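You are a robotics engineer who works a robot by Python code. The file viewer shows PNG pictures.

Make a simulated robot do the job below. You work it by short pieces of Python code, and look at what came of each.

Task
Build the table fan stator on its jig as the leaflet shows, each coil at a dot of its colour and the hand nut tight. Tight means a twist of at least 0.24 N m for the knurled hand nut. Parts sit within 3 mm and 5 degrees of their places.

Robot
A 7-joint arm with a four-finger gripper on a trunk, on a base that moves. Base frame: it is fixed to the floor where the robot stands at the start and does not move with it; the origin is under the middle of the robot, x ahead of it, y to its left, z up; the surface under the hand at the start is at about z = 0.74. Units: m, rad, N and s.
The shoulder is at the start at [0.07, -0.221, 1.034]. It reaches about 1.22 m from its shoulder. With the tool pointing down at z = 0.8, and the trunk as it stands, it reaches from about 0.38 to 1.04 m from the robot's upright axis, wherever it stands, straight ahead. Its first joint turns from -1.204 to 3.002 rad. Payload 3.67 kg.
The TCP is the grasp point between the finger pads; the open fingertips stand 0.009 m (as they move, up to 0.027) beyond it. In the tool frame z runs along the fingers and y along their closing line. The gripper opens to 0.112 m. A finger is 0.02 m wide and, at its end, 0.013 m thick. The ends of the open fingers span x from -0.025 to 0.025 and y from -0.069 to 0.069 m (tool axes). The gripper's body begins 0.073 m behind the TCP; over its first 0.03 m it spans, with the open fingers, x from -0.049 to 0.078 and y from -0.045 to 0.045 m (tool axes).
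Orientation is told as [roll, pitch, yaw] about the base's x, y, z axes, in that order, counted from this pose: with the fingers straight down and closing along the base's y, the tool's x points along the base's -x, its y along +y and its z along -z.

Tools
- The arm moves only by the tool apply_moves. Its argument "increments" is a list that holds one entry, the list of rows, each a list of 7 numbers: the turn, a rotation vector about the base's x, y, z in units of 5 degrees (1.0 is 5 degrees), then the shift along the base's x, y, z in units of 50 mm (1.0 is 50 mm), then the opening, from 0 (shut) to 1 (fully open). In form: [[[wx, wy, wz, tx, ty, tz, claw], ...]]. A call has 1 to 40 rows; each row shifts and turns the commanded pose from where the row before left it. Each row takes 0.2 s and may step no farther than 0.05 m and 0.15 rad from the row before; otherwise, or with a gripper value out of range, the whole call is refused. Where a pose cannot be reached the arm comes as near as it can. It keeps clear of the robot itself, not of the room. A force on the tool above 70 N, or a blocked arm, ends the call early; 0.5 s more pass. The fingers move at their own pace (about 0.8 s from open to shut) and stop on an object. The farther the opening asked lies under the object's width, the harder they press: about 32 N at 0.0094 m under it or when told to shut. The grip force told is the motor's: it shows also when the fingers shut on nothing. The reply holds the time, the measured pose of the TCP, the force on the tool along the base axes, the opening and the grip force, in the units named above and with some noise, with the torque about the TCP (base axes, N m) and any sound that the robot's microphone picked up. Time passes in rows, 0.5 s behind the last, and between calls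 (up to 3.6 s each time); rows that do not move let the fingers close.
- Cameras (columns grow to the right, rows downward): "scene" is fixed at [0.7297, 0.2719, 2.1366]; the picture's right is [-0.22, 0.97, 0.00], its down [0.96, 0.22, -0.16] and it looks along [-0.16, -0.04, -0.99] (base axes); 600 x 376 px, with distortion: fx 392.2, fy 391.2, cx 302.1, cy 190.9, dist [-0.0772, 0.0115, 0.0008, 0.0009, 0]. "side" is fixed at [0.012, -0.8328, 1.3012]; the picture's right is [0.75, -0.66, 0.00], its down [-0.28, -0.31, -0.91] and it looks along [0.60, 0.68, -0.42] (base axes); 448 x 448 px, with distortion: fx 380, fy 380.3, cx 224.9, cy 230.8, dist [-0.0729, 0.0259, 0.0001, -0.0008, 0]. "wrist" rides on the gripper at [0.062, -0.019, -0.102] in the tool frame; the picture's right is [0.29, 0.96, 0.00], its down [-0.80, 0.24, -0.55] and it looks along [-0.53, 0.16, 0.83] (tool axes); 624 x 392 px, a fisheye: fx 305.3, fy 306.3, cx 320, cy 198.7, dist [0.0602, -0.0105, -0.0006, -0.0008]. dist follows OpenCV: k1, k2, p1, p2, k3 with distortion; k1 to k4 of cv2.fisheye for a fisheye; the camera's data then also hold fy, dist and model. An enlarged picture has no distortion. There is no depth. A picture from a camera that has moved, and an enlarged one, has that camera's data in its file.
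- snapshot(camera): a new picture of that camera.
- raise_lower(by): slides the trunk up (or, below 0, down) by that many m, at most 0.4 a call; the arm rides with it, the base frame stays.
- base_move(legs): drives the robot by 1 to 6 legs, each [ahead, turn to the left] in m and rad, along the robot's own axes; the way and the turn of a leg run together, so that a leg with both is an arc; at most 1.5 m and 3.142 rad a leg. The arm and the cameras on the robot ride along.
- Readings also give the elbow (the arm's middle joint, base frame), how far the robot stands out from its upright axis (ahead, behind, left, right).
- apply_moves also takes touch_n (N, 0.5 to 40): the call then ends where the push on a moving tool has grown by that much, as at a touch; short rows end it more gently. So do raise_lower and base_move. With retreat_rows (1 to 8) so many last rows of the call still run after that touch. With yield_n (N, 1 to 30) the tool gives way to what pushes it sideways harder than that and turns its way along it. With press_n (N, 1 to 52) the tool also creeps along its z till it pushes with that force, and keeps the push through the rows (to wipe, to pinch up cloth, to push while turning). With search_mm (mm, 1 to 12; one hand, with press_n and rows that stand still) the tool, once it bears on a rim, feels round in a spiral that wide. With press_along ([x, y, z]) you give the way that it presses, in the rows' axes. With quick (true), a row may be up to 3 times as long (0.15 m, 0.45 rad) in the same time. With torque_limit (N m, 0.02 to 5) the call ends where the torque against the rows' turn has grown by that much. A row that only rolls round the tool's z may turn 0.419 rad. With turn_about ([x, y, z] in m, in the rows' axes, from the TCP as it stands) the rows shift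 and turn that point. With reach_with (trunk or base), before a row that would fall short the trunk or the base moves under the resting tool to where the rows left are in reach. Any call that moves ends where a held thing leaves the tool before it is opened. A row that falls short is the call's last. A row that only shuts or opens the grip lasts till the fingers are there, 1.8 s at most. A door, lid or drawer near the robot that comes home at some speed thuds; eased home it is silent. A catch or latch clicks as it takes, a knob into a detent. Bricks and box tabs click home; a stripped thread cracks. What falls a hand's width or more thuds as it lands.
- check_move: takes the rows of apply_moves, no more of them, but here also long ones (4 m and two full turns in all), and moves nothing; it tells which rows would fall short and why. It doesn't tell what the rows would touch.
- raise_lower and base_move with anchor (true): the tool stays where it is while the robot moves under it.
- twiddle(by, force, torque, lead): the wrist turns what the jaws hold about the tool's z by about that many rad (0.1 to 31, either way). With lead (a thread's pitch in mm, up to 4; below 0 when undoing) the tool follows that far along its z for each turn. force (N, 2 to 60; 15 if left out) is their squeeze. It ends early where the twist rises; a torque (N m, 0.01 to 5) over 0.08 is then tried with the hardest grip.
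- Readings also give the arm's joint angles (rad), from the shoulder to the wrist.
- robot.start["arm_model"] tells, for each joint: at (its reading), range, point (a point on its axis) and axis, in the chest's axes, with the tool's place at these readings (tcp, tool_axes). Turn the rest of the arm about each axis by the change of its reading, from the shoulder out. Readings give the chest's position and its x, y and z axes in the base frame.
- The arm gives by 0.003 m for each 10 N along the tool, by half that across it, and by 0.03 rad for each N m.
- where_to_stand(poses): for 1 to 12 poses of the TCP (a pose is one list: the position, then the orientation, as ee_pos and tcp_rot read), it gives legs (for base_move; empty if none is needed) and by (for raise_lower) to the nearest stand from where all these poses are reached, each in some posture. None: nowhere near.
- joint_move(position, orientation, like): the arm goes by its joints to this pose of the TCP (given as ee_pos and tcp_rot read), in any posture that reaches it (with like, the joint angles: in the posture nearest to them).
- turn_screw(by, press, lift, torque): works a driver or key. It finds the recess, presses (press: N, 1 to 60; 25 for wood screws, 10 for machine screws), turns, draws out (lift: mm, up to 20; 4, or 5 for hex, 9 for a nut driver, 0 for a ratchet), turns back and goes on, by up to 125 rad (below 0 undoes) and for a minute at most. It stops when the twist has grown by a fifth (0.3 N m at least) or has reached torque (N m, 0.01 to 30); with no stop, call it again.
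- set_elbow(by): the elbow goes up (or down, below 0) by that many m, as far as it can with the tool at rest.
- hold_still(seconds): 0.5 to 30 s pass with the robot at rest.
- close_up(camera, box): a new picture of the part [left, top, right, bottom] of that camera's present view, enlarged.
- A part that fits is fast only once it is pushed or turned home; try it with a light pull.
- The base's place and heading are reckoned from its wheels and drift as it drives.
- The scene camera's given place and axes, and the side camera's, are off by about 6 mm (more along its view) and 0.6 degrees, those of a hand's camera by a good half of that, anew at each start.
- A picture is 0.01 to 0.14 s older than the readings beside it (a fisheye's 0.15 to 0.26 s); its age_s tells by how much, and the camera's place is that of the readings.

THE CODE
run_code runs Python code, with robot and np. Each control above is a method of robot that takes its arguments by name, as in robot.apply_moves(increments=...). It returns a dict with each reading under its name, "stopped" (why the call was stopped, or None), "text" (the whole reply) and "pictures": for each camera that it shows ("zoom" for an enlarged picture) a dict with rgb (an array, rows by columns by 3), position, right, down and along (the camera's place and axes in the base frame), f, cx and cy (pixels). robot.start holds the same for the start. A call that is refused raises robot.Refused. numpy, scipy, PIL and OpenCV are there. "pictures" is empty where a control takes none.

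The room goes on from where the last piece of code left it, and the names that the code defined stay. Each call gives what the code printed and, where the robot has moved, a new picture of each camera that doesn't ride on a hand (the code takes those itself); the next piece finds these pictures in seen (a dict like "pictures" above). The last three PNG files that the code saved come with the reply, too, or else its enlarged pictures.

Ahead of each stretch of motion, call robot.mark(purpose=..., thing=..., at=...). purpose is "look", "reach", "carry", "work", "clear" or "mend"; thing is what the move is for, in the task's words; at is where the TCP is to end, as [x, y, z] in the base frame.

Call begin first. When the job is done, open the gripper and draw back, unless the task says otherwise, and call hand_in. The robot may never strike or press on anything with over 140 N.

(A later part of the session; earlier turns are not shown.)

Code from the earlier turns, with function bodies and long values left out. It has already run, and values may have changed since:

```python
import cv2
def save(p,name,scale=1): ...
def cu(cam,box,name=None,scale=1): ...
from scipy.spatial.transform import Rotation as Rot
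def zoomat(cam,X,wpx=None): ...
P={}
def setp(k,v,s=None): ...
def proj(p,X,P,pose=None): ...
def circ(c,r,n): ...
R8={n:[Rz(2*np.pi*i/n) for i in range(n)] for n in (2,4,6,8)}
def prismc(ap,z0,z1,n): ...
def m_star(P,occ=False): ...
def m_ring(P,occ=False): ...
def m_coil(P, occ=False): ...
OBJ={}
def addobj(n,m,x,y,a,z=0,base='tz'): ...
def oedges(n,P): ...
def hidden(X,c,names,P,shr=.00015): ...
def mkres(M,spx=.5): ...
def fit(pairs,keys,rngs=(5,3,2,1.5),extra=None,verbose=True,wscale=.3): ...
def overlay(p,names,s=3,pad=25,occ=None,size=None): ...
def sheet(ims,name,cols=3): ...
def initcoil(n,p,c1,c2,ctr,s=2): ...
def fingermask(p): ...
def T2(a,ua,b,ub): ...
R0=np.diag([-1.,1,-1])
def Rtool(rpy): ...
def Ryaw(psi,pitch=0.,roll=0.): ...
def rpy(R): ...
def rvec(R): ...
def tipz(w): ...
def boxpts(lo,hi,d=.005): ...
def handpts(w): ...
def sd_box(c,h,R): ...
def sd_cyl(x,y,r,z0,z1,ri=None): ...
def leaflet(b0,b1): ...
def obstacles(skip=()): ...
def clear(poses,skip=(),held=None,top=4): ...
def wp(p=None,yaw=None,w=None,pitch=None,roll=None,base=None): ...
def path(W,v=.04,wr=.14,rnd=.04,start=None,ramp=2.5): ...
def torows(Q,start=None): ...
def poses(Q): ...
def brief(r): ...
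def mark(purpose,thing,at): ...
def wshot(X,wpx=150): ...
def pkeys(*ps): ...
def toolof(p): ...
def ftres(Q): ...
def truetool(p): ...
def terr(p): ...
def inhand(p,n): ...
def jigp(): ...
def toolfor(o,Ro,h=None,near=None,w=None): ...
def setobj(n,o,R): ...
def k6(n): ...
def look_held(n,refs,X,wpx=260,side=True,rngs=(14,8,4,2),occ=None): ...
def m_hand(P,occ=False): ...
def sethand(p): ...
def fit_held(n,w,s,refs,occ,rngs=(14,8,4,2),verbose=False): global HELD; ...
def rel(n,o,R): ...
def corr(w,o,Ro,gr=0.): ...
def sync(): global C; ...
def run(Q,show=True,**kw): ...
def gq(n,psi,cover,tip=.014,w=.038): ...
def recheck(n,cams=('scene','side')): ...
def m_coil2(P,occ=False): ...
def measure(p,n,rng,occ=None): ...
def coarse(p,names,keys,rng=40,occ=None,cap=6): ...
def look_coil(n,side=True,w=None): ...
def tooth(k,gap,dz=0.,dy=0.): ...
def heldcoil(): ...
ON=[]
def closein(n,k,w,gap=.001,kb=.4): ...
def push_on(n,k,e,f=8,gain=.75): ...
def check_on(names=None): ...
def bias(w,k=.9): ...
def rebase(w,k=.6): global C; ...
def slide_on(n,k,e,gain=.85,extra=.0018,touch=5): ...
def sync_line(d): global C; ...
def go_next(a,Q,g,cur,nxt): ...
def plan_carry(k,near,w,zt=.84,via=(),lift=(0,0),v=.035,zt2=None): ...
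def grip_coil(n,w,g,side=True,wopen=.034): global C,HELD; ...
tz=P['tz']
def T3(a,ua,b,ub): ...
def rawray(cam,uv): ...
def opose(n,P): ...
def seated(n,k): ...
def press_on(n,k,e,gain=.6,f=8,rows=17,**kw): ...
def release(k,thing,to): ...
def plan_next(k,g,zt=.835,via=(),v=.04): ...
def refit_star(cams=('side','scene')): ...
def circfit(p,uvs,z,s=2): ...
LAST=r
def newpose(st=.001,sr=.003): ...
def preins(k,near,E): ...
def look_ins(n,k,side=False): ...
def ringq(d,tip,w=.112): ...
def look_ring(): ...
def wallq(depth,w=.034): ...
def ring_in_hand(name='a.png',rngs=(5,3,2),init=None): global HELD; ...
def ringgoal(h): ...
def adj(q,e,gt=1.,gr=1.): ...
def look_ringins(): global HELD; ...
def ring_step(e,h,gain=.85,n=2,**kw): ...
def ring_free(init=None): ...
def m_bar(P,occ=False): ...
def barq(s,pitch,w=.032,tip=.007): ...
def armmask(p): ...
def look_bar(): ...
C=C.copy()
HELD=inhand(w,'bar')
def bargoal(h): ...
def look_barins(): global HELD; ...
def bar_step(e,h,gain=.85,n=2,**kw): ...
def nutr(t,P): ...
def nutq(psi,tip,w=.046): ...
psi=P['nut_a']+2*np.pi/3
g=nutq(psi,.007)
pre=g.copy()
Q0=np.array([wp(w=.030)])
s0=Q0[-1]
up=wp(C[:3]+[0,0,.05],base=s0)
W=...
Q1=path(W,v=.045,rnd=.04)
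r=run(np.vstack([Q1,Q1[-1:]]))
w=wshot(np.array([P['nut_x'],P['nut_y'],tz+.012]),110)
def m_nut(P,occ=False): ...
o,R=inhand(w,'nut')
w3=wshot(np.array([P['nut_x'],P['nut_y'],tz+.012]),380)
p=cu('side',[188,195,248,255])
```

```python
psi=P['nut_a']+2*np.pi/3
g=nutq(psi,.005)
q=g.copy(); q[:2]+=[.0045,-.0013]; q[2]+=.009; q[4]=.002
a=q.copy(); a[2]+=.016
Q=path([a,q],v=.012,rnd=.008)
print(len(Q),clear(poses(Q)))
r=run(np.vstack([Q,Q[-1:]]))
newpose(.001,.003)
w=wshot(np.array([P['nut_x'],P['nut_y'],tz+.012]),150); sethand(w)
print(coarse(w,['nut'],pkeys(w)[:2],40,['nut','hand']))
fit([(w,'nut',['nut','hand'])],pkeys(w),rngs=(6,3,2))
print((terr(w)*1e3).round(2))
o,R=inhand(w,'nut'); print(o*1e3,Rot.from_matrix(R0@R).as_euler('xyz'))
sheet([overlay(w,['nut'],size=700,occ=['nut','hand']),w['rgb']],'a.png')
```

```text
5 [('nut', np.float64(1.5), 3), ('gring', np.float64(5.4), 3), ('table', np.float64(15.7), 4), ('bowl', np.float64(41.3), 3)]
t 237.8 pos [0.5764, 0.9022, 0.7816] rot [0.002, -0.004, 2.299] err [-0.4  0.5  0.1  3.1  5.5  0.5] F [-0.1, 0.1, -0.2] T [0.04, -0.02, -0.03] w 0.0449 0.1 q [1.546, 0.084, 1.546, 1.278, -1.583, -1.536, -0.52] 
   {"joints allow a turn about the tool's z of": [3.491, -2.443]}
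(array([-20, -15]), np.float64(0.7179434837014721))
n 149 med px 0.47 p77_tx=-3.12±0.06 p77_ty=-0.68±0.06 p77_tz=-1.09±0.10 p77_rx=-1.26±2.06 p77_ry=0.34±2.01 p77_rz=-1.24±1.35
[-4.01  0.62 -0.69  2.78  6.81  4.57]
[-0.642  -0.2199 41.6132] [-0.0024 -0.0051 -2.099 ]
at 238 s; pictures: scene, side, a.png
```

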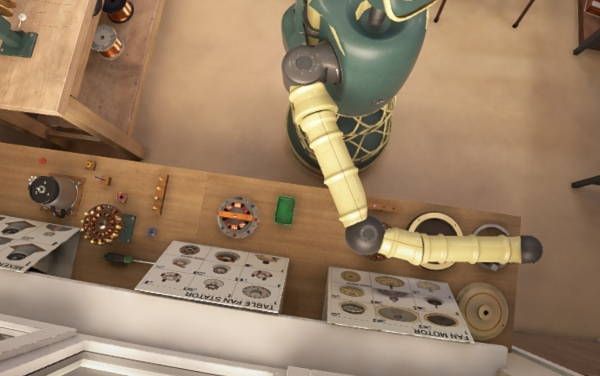

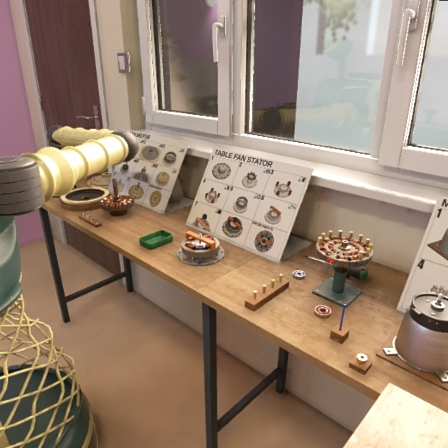

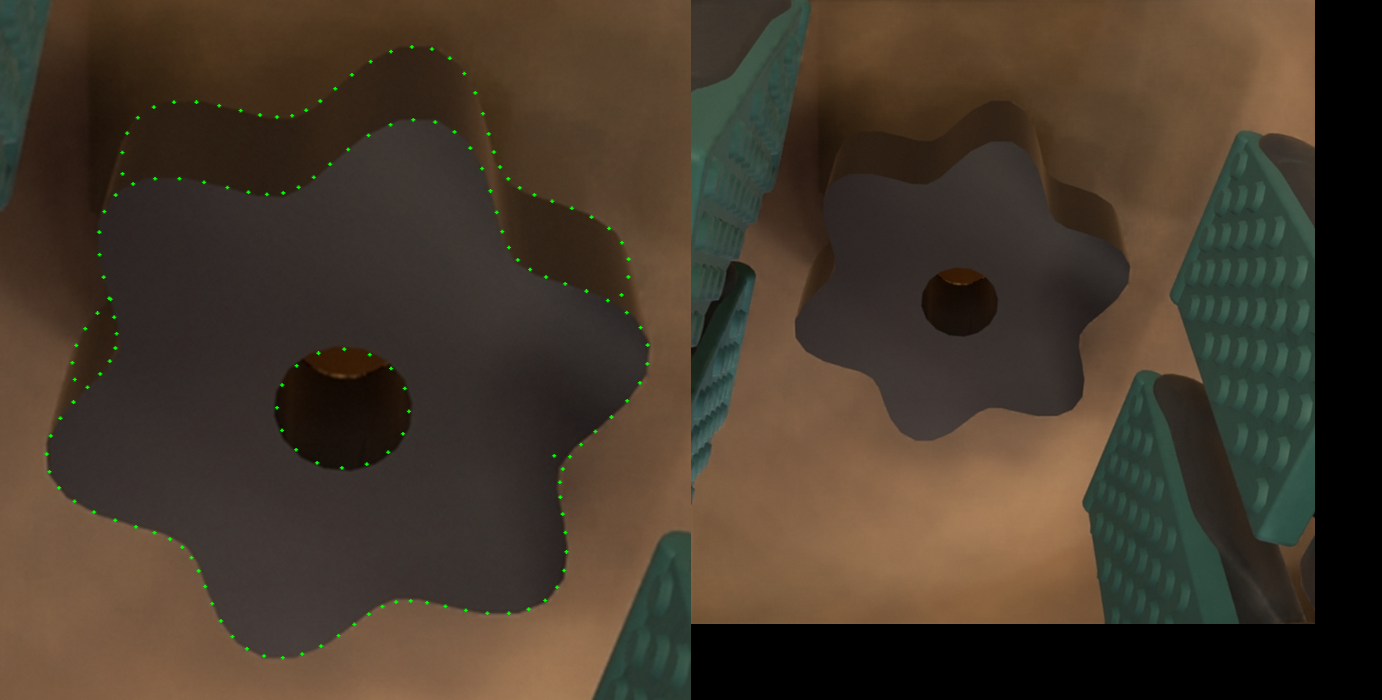

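```python
Rt=Rtool(C[3:6])
q=wp(C[:3]+Rt@[-.0005,-.0002,0]+[0,0,-.0083],w=.042)
Q=np.vstack([path([q],v=.012),wp(base=q,w=.022)])
r=run(Q)
def look_nut(show=True):
    global HELD
    w=wshot(np.array(LAST['ee_pos'])+Rtool(LAST['tcp_rot'])@[0,0,.02],160); sethand(w)
    t,R=truetool(w); setobj('nut',t+R@HELD[0],R@HELD[1])
    print(coarse(w,['nut'],['nut_x','nut_y'],25,['nut','hand']))
    fit([(w,'nut',['nut','hand'])],k6('nut'),rngs=(6,3,2),verbose=False)
    HELD=inhand(w,'nut'); print('nut in tool',(HELD[0]*1e3).round(2),Rot.from_matrix(R0@HELD[1]).as_euler('xyz'))
    if show: sheet([overlay(w,['nut'],size=620,occ=['nut','hand']),w['rgb']],'a.png')
    return w
HELD=(np.array([0,0,.0333]),inhand(w,'nut')[1])
w=look_nut()
```

```text
t 239.0 pos [0.5768, 0.9032, 0.7729] rot [0.006, 0.005, 2.302] err [ 0.1  1.  -0.3 -6.2  2.5  3.5] F [-0.3, 0.1, 1.1] T [0.03, 0.02, 0.02] w 0.0334 32.1 q [1.543, 0.077, 1.536, 1.267, -1.581, -1.532, -0.525] 
   {"joints allow a turn about the tool's z of": [3.491, -2.443]}
(array([0, 3]), np.float64(0.8195350465966441))
nut in tool [-0.4  -0.32 33.43] [ 0.0134 -0.0282 -2.1073]
at 239 s; pictures: scene, side, a.png
```

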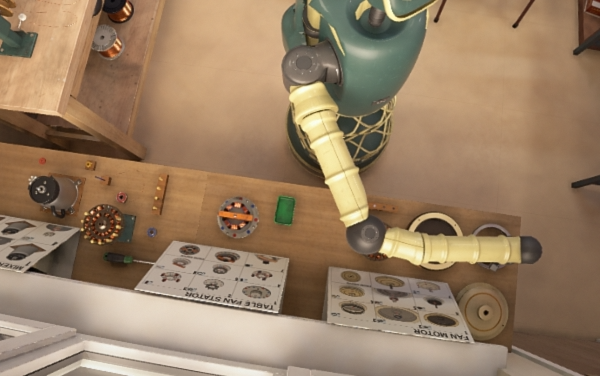

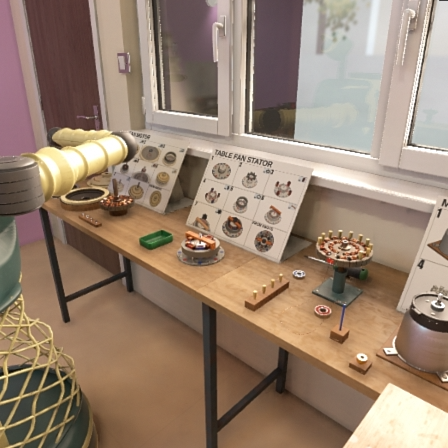

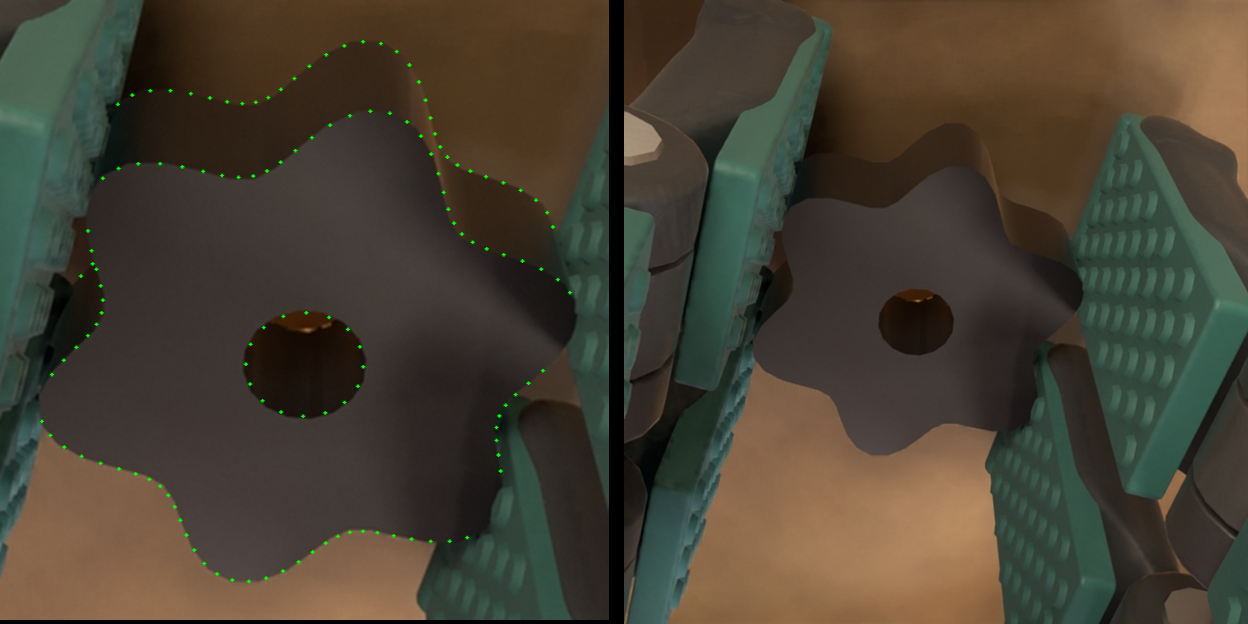

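```python
J=jigp(); print(J, {k:round(v,4) for k,v in P.items() if k.startswith('j') })
STUDZ=.812
goal=wp([J[0]+.0006,J[1]+.0004,STUDZ+.0334+.009],yaw=3.5,pitch=0,roll=0)
W=[wp(C[:3]+[0,0,.06]),wp([.578,.80,.95],yaw=2.4,pitch=0),wp([.645,.10,.94],yaw=3.4,pitch=0),wp(goal[:3]+[0,0,.04],base=goal),goal]
Q=path(W,v=.045,rnd=.04)
t=np.arange(12)*np.pi/6; held=np.c_[.019*np.cos(t),.019*np.sin(t),0*t+.0334]
print(len(Q),clear(poses(Q),skip=('nut',),held=held,top=7))
print(robot.check_move(increments=[torows(Q)])['text'])
S=np.array([wp(goal[:3]+[0,0,-.021],yaw=y,base=goal,w=.046) for y in np.arange(3.5,-2.2,-.2)])
print(clear(poses(S),skip=('nut',),top=7))
```

```text
[0.6609 0.0069 0.7476] {'j_ap': 0.0267, 'j_h': 0.0306, 'j_rc': 0.0299, 'j_hc': 0.0116, 'j_rd': 0.066, 'j_rr': 0.0062, 'jig_x': 0.6609, 'jig_y': 0.0069, 'jig_z': 0.0084, 'jig_a': 0.0873, 'jig_rx': 0.0, 'jig_ry': 0.0}
26 [('table', np.float64(9.5), 0), ('gring', np.float64(13.4), 0), ('stud', np.float64(16.6), 25), ('core', np.float64(32.4), 25), ('shaft2', np.float64(40.4), 11), ('ringon', np.float64(41.4), 25), ('bowl', np.float64(48.6), 0)]
every row is in reach
[('core', np.float64(18.3), 0), ('stud', np.float64(18.8), 8), ('ringon', np.float64(27.3), 0), ('plate', np.float64(59.3), 0), ('table', np.float64(67.7), 0), ('leaf1', np.float64(92.2), 28), ('tray', np.float64(101.7), 14)]
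at 239 s; pictures: scene, side
```

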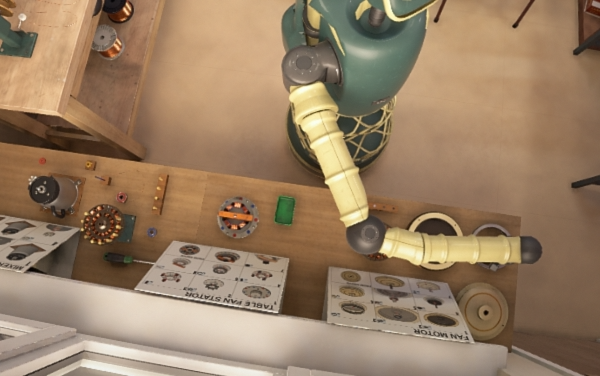

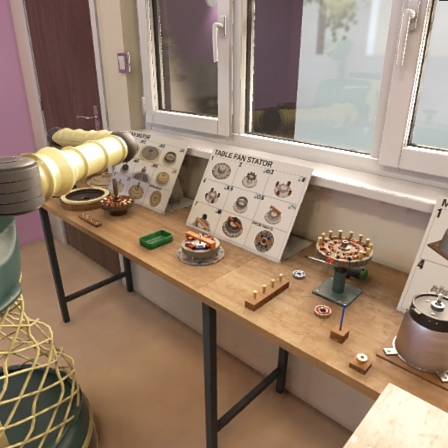

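```python
s=zoomat('side',J+[0,0,.03]); sc=zoomat('scene',J+[0,0,.03])
occ=['jig','star','ring','bar']+ON
setobj('bar',*bargoal(0))
fit([(s,'bar',occ),(sc,'bar',occ)],k6('bar'),rngs=(4,2,1.5),verbose=False); print('bar',(rel('bar',*bargoal(0))*1e3).round(2), 'top',P['tz']+P['bar_z']+P['b_h'])
BEFORE=(s,sc)
s2=zoomat('side',J+[0,0,.055],40)
im=cv2.resize(s2['rgb'],None,fx=2,fy=2,interpolation=cv2.INTER_CUBIC)
for z in (STUDZ,):
    for u,v in proj(s2,circ([J[0],J[1],z],.004,16)[:,:3],P): cv2.circle(im,(int(u*2+.5),int(v*2+.5)),1,(0,255,0),-1)
sheet([im],'c.png')
mark('carry','hand nut',goal[:3]-[0,0,.010])
r=run(np.vstack([Q,Q[-1:]]))
def look_nutins():
    global HELD
    newpose(.001,.002); t=np.array(LAST['ee_pos']); R=Rtool(LAST['tcp_rot']); w=wshot(t+R@[.0,0,.07],290); sethand(w)
    def put():
        t,R=truetool(w); setobj('nut',t+R@HELD[0],R@HELD[1]); sethand(w)
    put(); occ=['jig','star','ring','bar','hand','nut']+ON; refs=['jig','ring','bar']
    print(coarse(w,refs,pkeys(w)[:2],20,occ)); put()
    fit([(w,m,occ) for m in refs],pkeys(w),rngs=(5,3),verbose=False)
    fit([(w,m,occ) for m in ['jig','ring','star']+ON],pkeys(w),rngs=(2,1.5),verbose=False); put()
    w2=look_nut(False)
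    print('tool err',(terr(w)*1e3).round(2))
    o,R=opose('nut',P); e=np.r_[o-[J[0],J[1],STUDZ],R[:2,2]]; print('nut over stud',(e*1e3).round(2))
    s=zoomat('side',jigp()+[0,0,.06])
    sheet([overlay(w,refs+['nut'],size=650,occ=occ),overlay(w2,['nut'],size=620,occ=occ),cv2.resize(s['rgb'],None,fx=1.45,fy=1.45)],'a.png'); return w,e
w,e=look_nutins()
```

```text
bar [  -1.13  -11.35  -11.86   48.99  167.08 -192.81] top 0.7566230211196923
t 245.5 pos [0.6591, 0.0087, 0.8557] rot [0.002, -0.002, -2.781] err [-2.4  1.4  1.3 -2.6  1.2  2.2] F [-0.4, -0.9, 0.6] T [0.0, -0.03, 0.0] w 0.0334 31.8 q [1.648, 1.941, 1.616, 2.302, -1.515, -1.679, -2.55] 
   {"joints allow a turn about the tool's z of": [5.411, -0.349]}
(array([-1,  0]), np.float64(0.881684242015662))
(array([-1, -1]), np.float64(0.8367588082761761))
nut in tool [-0.34 -0.33 33.5 ] [ 0.0143 -0.0287 -2.1072]
tool err [-3.69  1.47  1.22 -3.17  0.05  2.44]
nut over stud [ -3.52   1.95  10.12   9.15 -27.63]
at 246 s; pictures: scene, side, c.png, a.png
```

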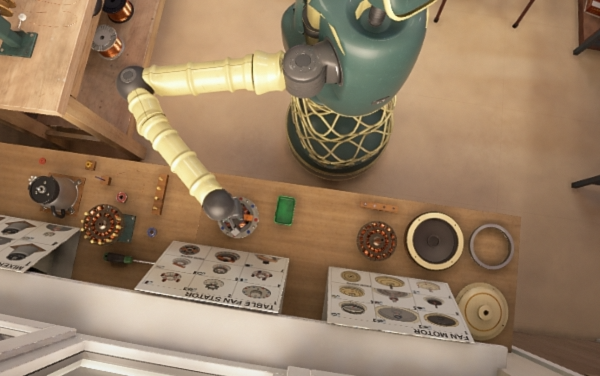

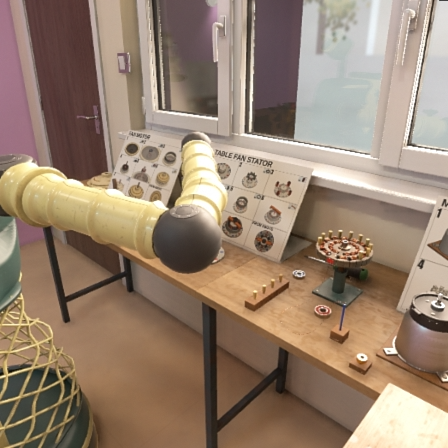

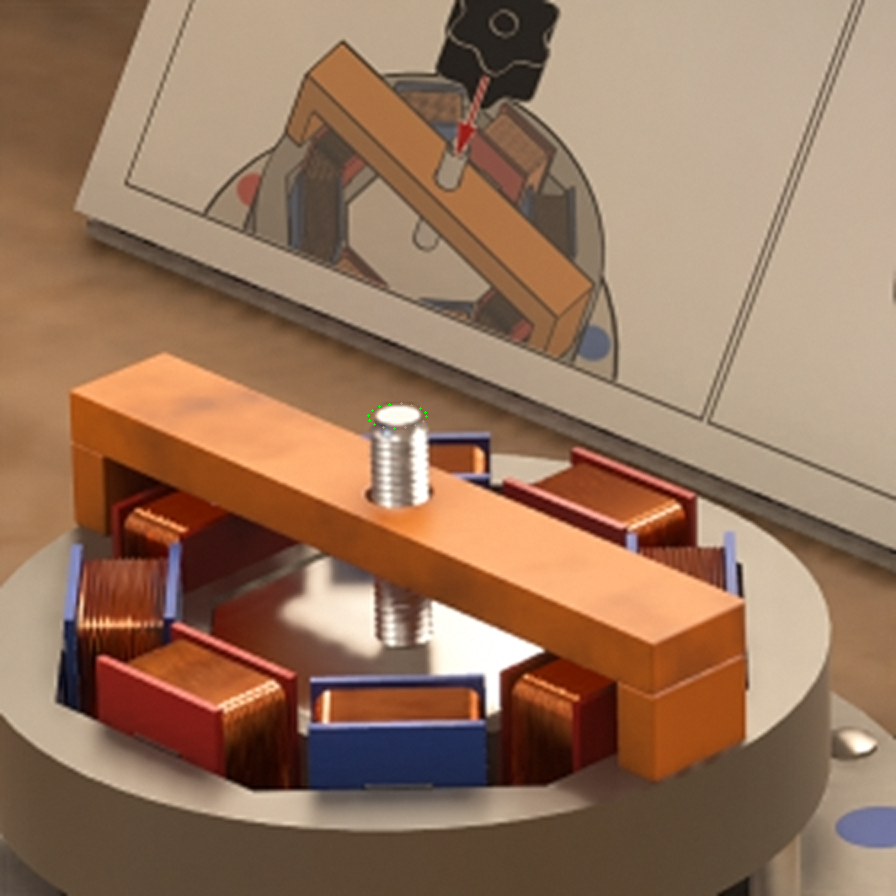

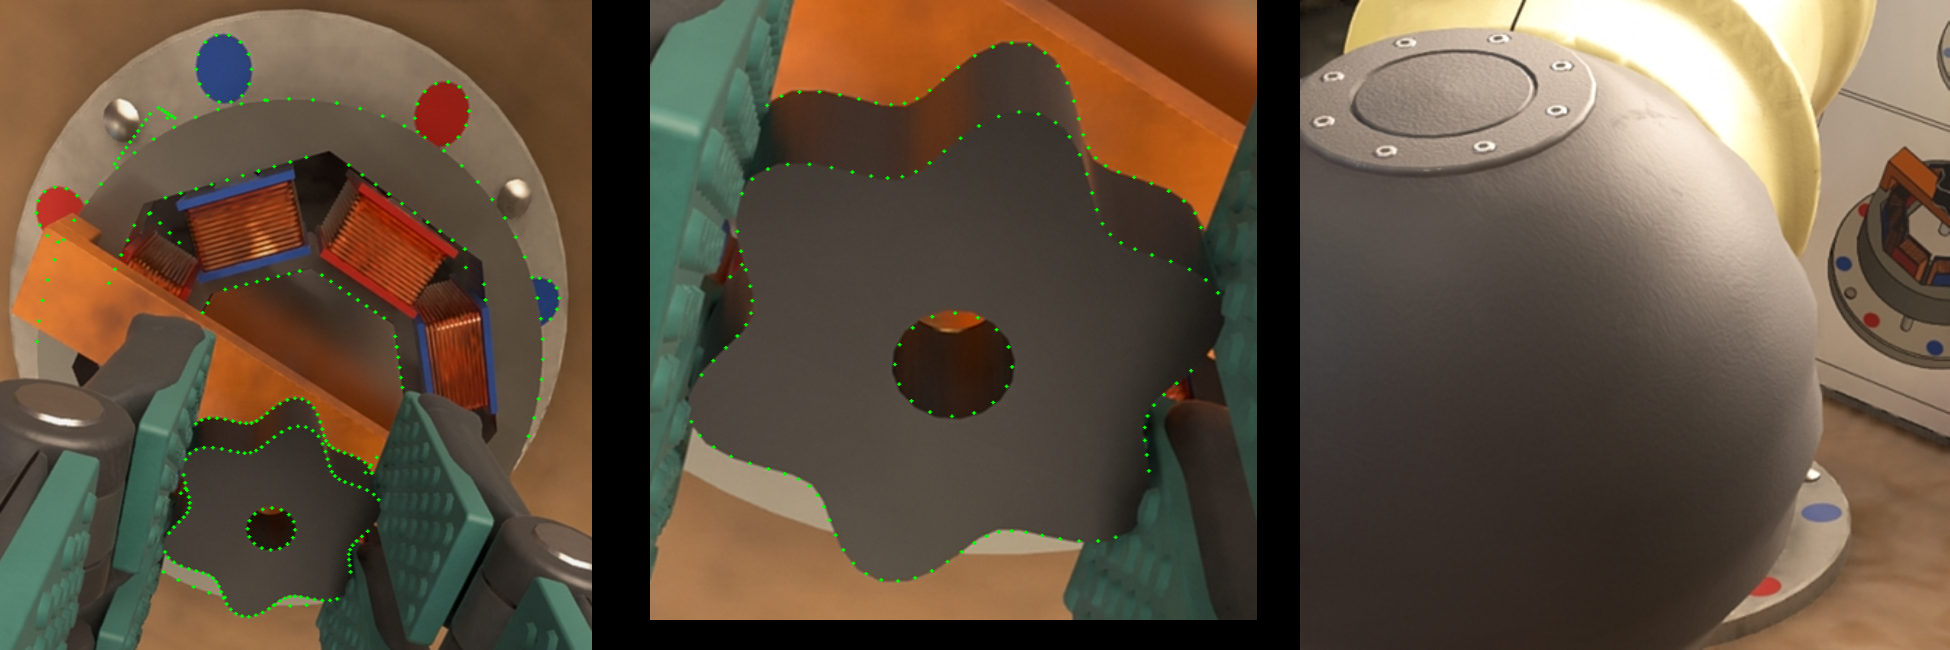

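```python
s,sc=BEFORE; occ=['jig','star','ring','bar']+ON
setobj('bar',*bargoal(.0316))
fit([(s,'bar',occ),(sc,'bar',occ)],k6('bar'),rngs=(4,2,1.5),verbose=False); print('bar',(rel('bar',*bargoal(0))*1e3).round(2), 'top',P['tz']+P['bar_z']+P['b_h'])
w,e=look_nutins()
print('top centre in tool',((HELD[0]+HELD[1][:,2]*P['n_h'])*1e3).round(2))
H1=HELD
w2=wshot(np.array(LAST['ee_pos'])+Rtool(LAST['tcp_rot'])@[0,0,.02],160)
sc=zoomat('scene',J+[0,0,.08],60)
occ=['jig','star','ring','bar','hand','nut']
fit([(w2,'nut',occ),(sc,'nut',occ)],k6('nut'),rngs=(3,2,1.5))
o,R=opose('nut',P); print('both cams',(np.r_[o-[J[0],J[1],STUDZ],R[:2,2]]*1e3).round(2))
P['nut_rx']=P['nut_ry']=0
fit([(w2,'nut',occ)],k6('nut')[:4],rngs=(6,3,2))
o,R=opose('nut',P); print('level',(np.r_[o-[J[0],J[1],STUDZ],R[:2,2]]*1e3).round(2),inhand(w2,'nut')[0]*1e3)
sheet([overlay(w2,['nut'],size=620,occ=occ),overlay(sc,['nut','bar'],size=800,occ=occ)],'b.png')
```

```text
bar [ 0.59 -0.35 31.64 -3.49 -1.43  2.59] top 0.800125700494024
(array([ 0, -1]), np.float64(0.9416572493424992))
(array([-1,  0]), np.float64(0.8331595669491344))
nut in tool [-0.34 -0.32 33.51] [ 0.0138 -0.0288 -2.1068]
tool err [-3.7   1.48  1.22 -3.23 -0.01  2.38]
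nut over stud [ -3.53   1.95  10.11   8.58 -27.54]
top centre in tool [-0.4   0.27 14.83]
n 112 med px 0.51 nut_x=657.39±0.07 nut_y=8.83±0.07 nut_z=82.89±0.12 nut_a=1395.25±2.01 nut_rx=14.23±3.17 nut_ry=-25.81±3.56
both cams [ -3.54   1.97  10.11   9.5  -27.89]
n 103 med px 0.64 nut_x=657.44±0.06 nut_y=8.40±0.04 nut_z=82.73±0.14 nut_a=1407.32±1.98
level [-3.49  1.54  9.95  0.    0.  ] [-0.45    0.0769 33.6648]
at 246 s; pictures: a.png, b.png
```

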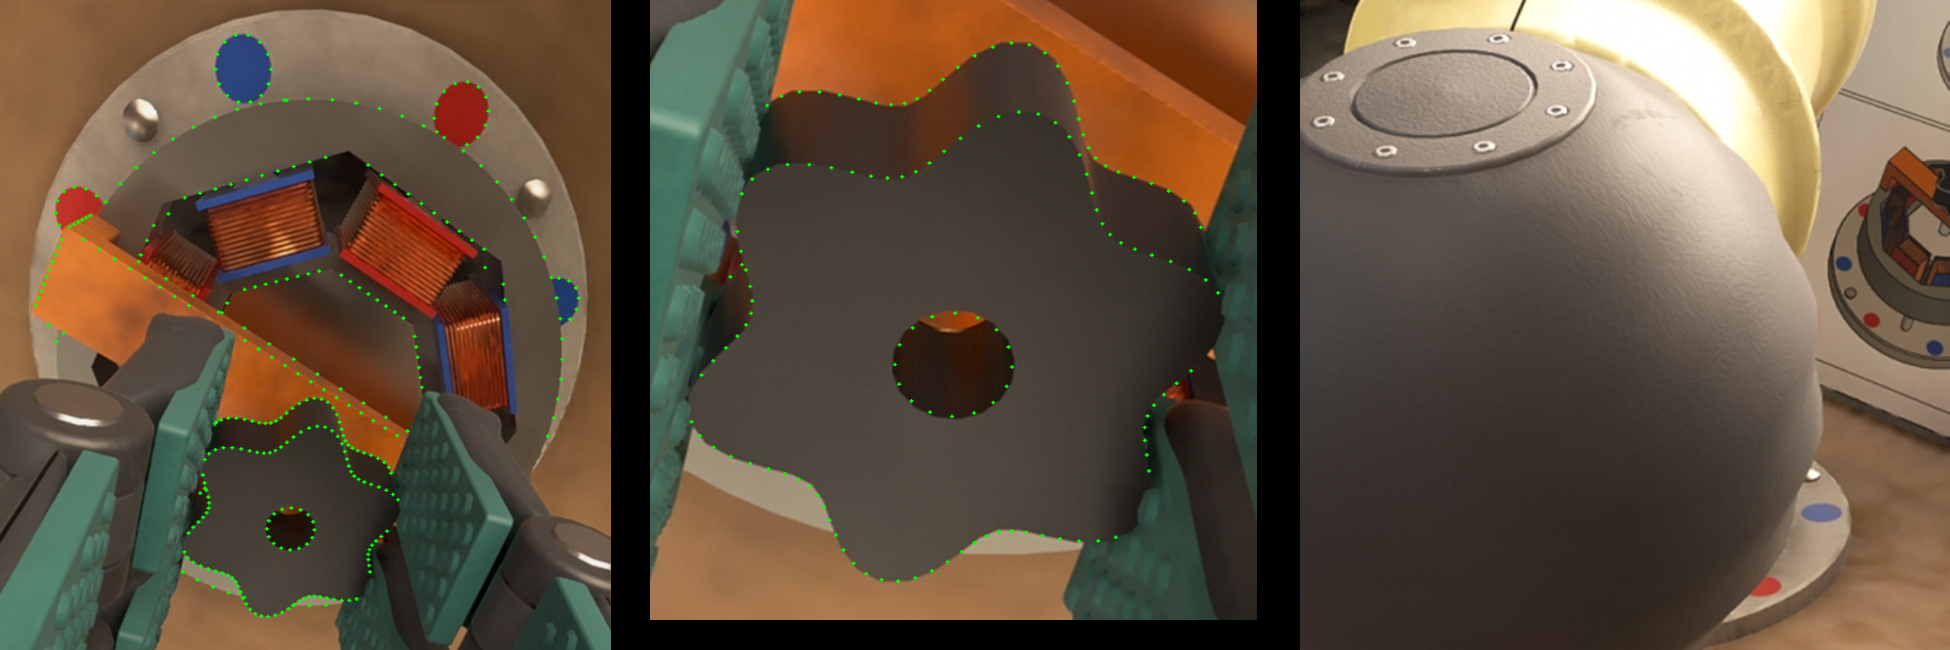

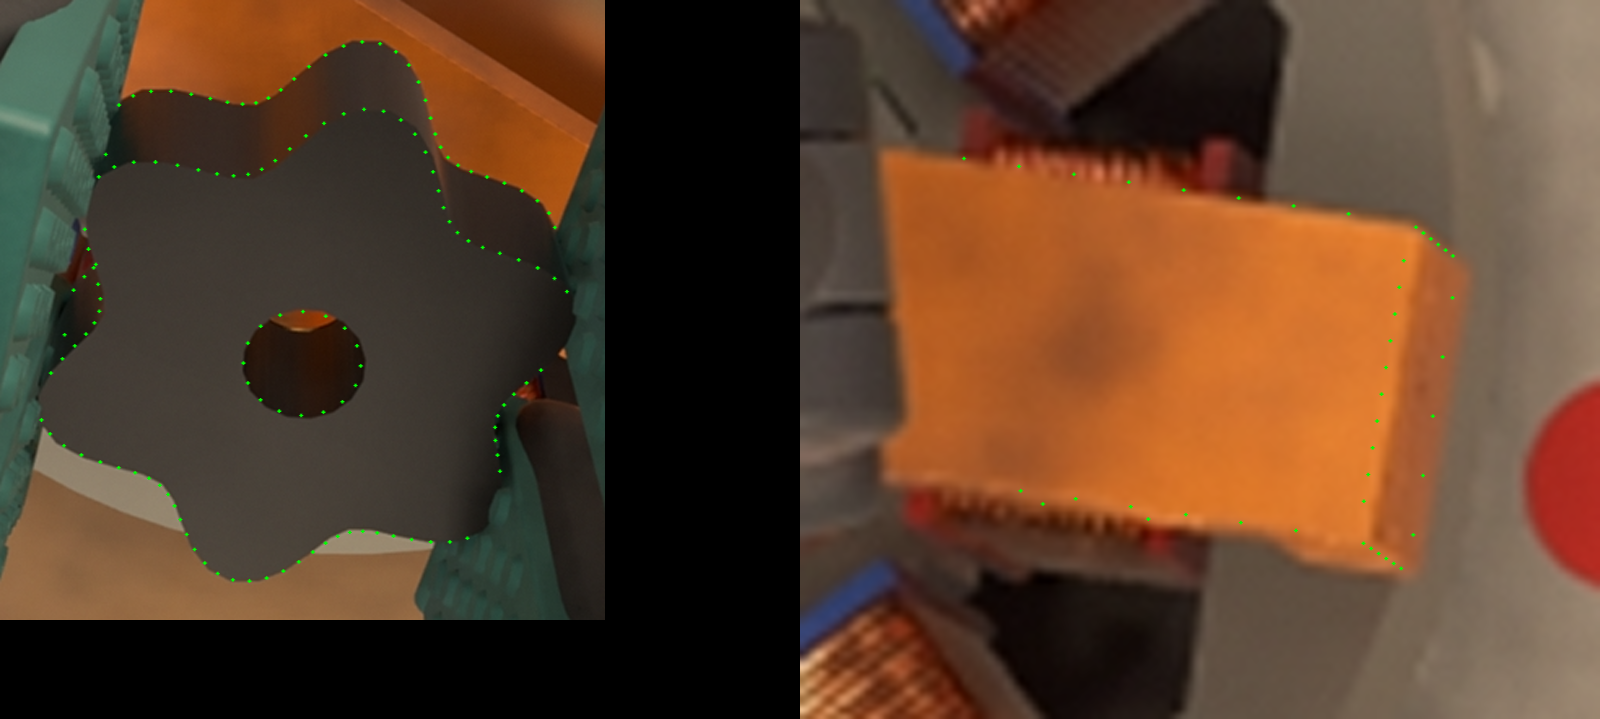

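```python
HELD=H1
q=wp([.6631,.0065,.8475])
Q=path([q],v=.01)
r=run(np.vstack([Q,Q[-1:]]),touch_n=6)
w,e=look_nutins()
```

```text
t 246.5 pos [0.6617, 0.0071, 0.8488] rot [0.002, -0.002, -2.781] err [-1.4  0.6  1.3 -2.6  1.2  2.2] F [0.5, 0.6, -0.8] T [0.0, 0.0, 0.02] w 0.0334 31.8 q [1.642, 1.941, 1.602, 2.297, -1.527, -1.665, -2.557] 
   {"joints allow a turn about the tool's z of": [5.411, -0.349]}
(array([6, 5]), np.float64(0.8735831315529959))
(array([-1,  0]), np.float64(0.842817879983224))
nut in tool [-0.32 -0.32 33.41] [ 0.0151 -0.029  -2.1072]
tool err [-2.45  1.24  1.11 -3.19  1.41  2.66]
nut over stud [ -0.74   0.96   3.19  11.24 -27.99]
at 247 s; pictures: scene, side, a.png
```

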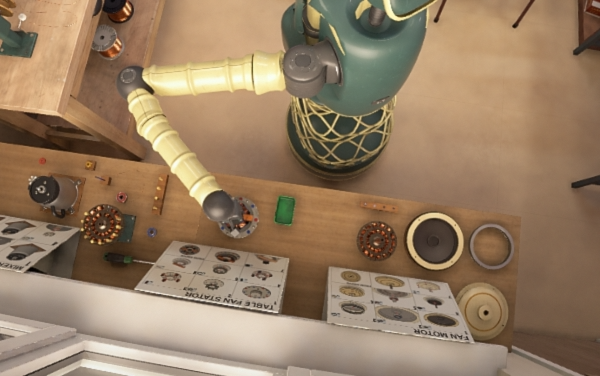

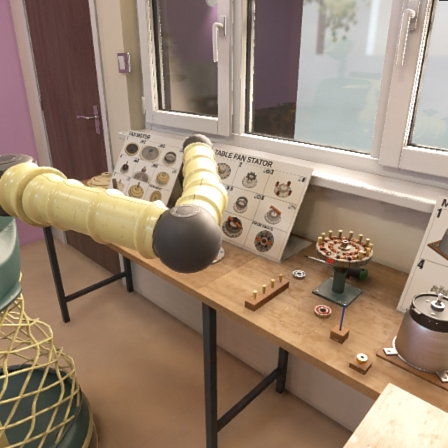

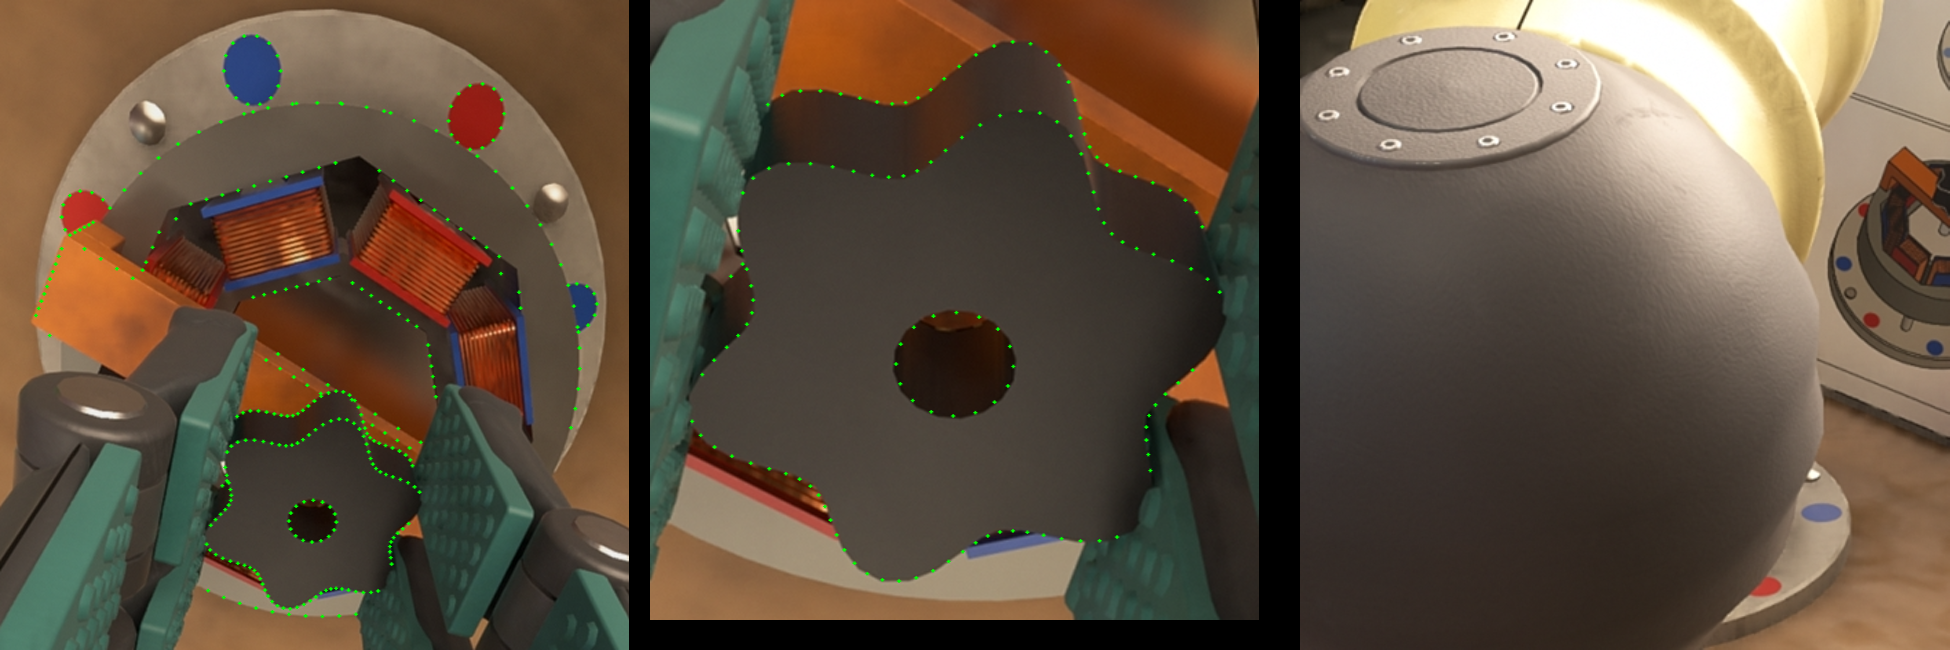

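```python
a=wp(C[:3]+[.0005,-.0006,-.002])
Q=np.array([a]+[wp(a[:3]+[0,0,-.0015*k],base=a) for k in range(1,6)])
r=run(Q,touch_n=5); print(r['text'][:400]); print(C)
w,e=look_nutins()
```

```text
t 248.6 pos [0.6623, 0.0071, 0.8406] rot [0.007, -0.003, -2.781] err [-1.3  1.2  2.6 -7.6  0.3  2.2] F [-1.2, 2.4, 1.3] T [-0.13, -0.03, -0.03] w 0.0334 32.3 q [1.635, 1.943, 1.585, 2.297, -1.543, -1.648, -2.557] STOP:stopped in row 6: the force on the tool changed by as much as was asked; the commanded pose now lies on the row's line, as far along as the tool got
   {"joints allow a turn about the tool's z of": [5.411, -0.349], 'stopped in row 6': "the force on the tool changed by as much as was asked; the commanded pose now lies on the row's line, as far along as the tool got"}
t: 248.6
ee_pos: [0.6623, 0.0071, 0.8406]
tcp_rot: [0.007, -0.003, -2.781]
wrist_force: [-1.2, 2.4, 1.3]
ft_torque: [-0.13, -0.03, -0.03]
grip_width: 0.0334
grasp_force: 32.3
joint angles: [1.635, 1.943, 1.585, 2.297, -1.543, -1.648, -2.557]
elbow: [0.3536, -0.3557, 1.0267]
joints allow a turn about the tool's z of: [5.411, -0.349]
trunk travel left (down, up): [-0.483, 0.357]
robot x, y, heading:
[0.6636 0.0059 0.838  0.     0.     3.5    0.022 ]
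(array([ 0, -1]), np.float64(0.9010406276781072))
(array([-1, -1]), np.float64(0.8103286121654479))
nut in tool [-0.26 -0.1  33.41] [ 0.0027 -0.0101 -2.1064]
tool err [-2.24  1.25  1.12 -6.76  0.07  2.83]
nut over stud [ 0.15  0.06 -6.29  0.93 -3.65]
at 249 s; pictures: scene, side, a.png
```

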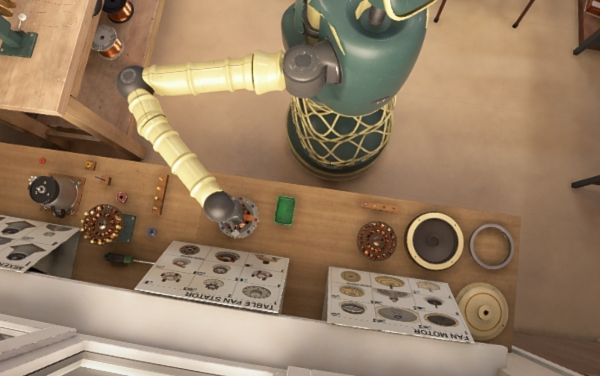

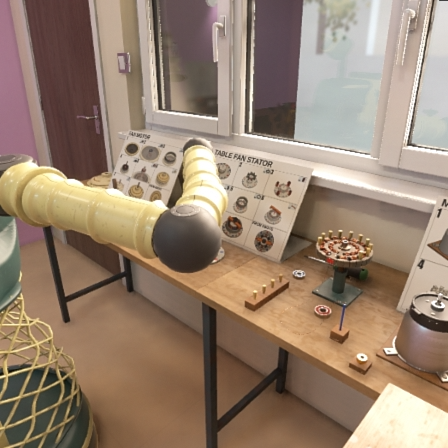

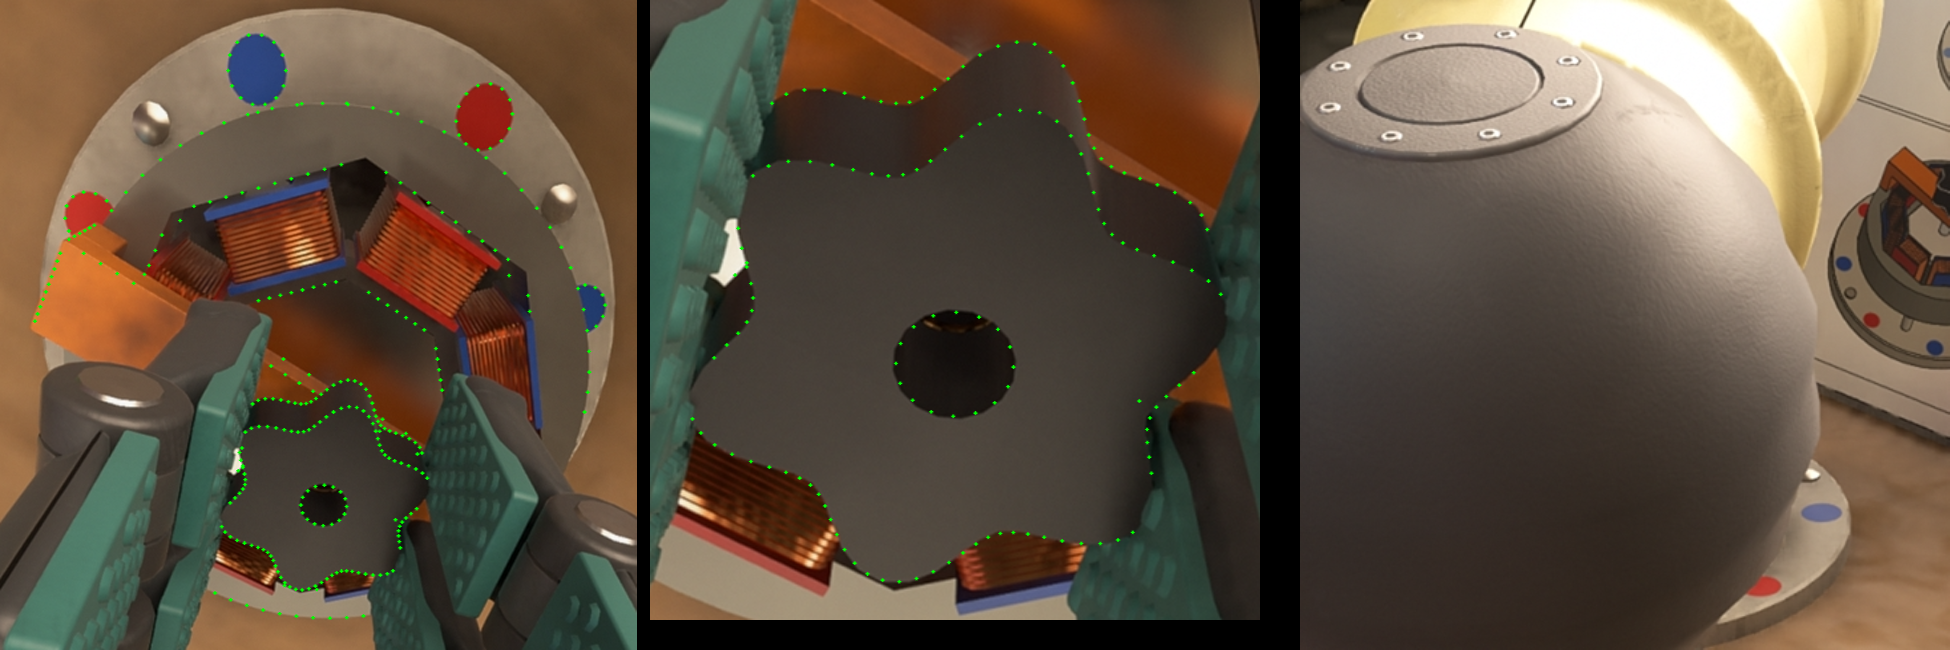

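```python
sync_line(np.array([0,0,1.]))
mark('work','hand nut',[C[0],C[1],.834])
st=np.array([.1,.2,.3]+[.38]*10+[.33,.2,.1]); st*=5.05/st.sum(); print(st.max())
Q=np.array([wp(yaw=C[5]-a) for a in np.cumsum(st)])
r=run(Q,press_n=4,torque_limit=.2); print(r['text'])
w,e=look_nutins()
```

```text
0.3815109343936381
t 253.2 pos [0.6619, 0.0083, 0.8375] rot [0.004, 0.003, -1.552] err [-1.7  2.4 -3.1  3.1 -3.9 -2. ] F [-0.4, 1.8, 4.4] T [0.0, -0.01, 0.05] w 0.0334 31.7 q [1.651, 1.948, 1.571, 2.3, -1.545, -1.641, 2.491] 
   {"joints allow a turn about the tool's z of": [0.524, -5.411]}
t: 253.2
ee_pos: [0.6619, 0.0083, 0.8375]
tcp_rot: [0.004, 0.003, -1.552]
wrist_force: [-0.4, 1.8, 4.4]
ft_torque: [0.0, -0.01, 0.05]
grip_width: 0.0334
grasp_force: 31.7
joint angles: [1.651, 1.948, 1.571, 2.3, -1.545, -1.641, 2.491]
elbow: [0.3502, -0.3574, 1.0246]
joints allow a turn about the tool's z of: [0.524, -5.411]
trunk travel left (down, up): [-0.483, 0.357]
robot x, y, heading: [0.0198, 0.2875, 0.588]
stands out: [0.425, 0.28, 0.3, 0.794]
chest position: [0.0235, 0.2875, 1.0355]
chest axes: [[0.8322, 0.5545, 0.0], [-0.5545, 0.8322, 0.0003], [0.0001, -0.0003, 1.0]]
(array([10,  4]), np.float64(0.7024820205691797))
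(array([ 0, -1]), np.float64(0.7721696321680664))
nut in tool [-0.28 -0.05 33.46] [ 0.0047 -0.0049 -2.104 ]
tool err [-3.6   0.4  -3.53  5.36 -4.09 -2.34]
nut over stud [-0.85 -0.66 -8.39  2.48 -3.64]
at 253 s; pictures: scene, side, a.png
```

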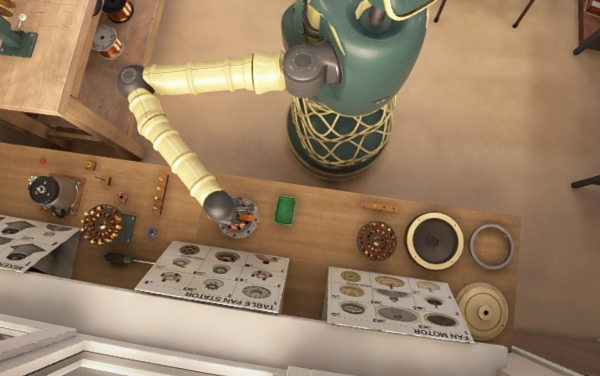

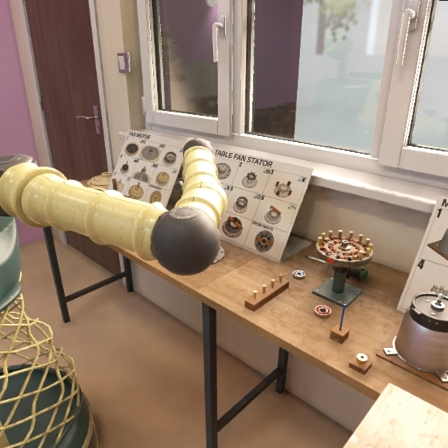

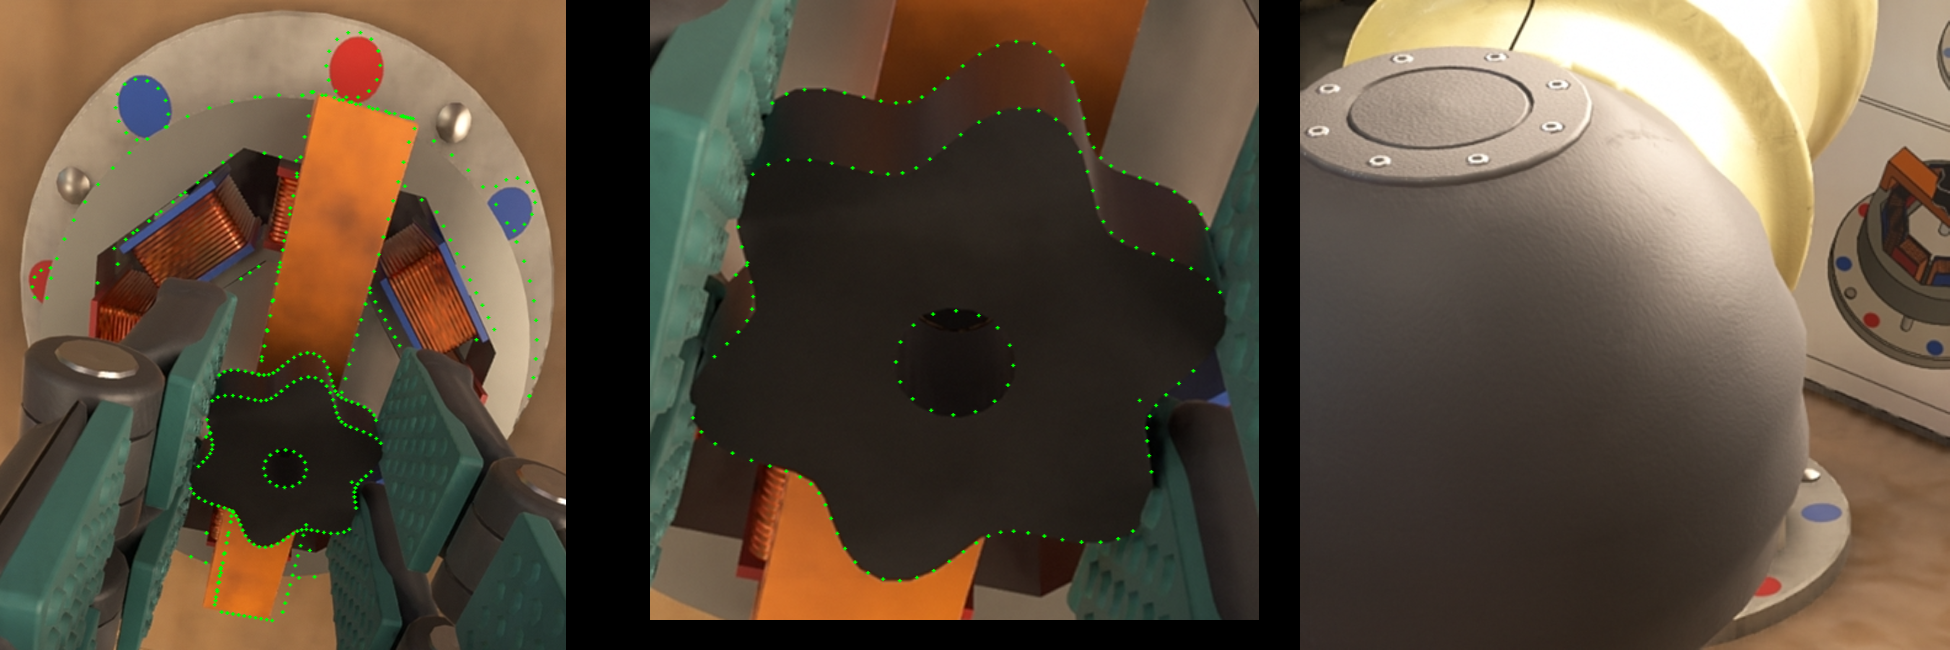

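```python
r=robot.snapshot(camera='wrist'); print(r['text'][:300]); 
if 'ee_pos' in r: LAST=r
w,e=look_nutins()
```

```text
taken
(array([11,  4]), np.float64(0.6911652414546213))
(array([0, 0]), np.float64(0.7792747530766889))
nut in tool [-0.28 -0.06 33.47] [ 0.0056 -0.0059 -2.1043]
tool err [-3.61  0.43 -3.38  5.55 -4.38 -1.97]
nut over stud [-0.85 -0.63 -8.24  3.48 -3.61]
at 253 s; pictures: a.png
```

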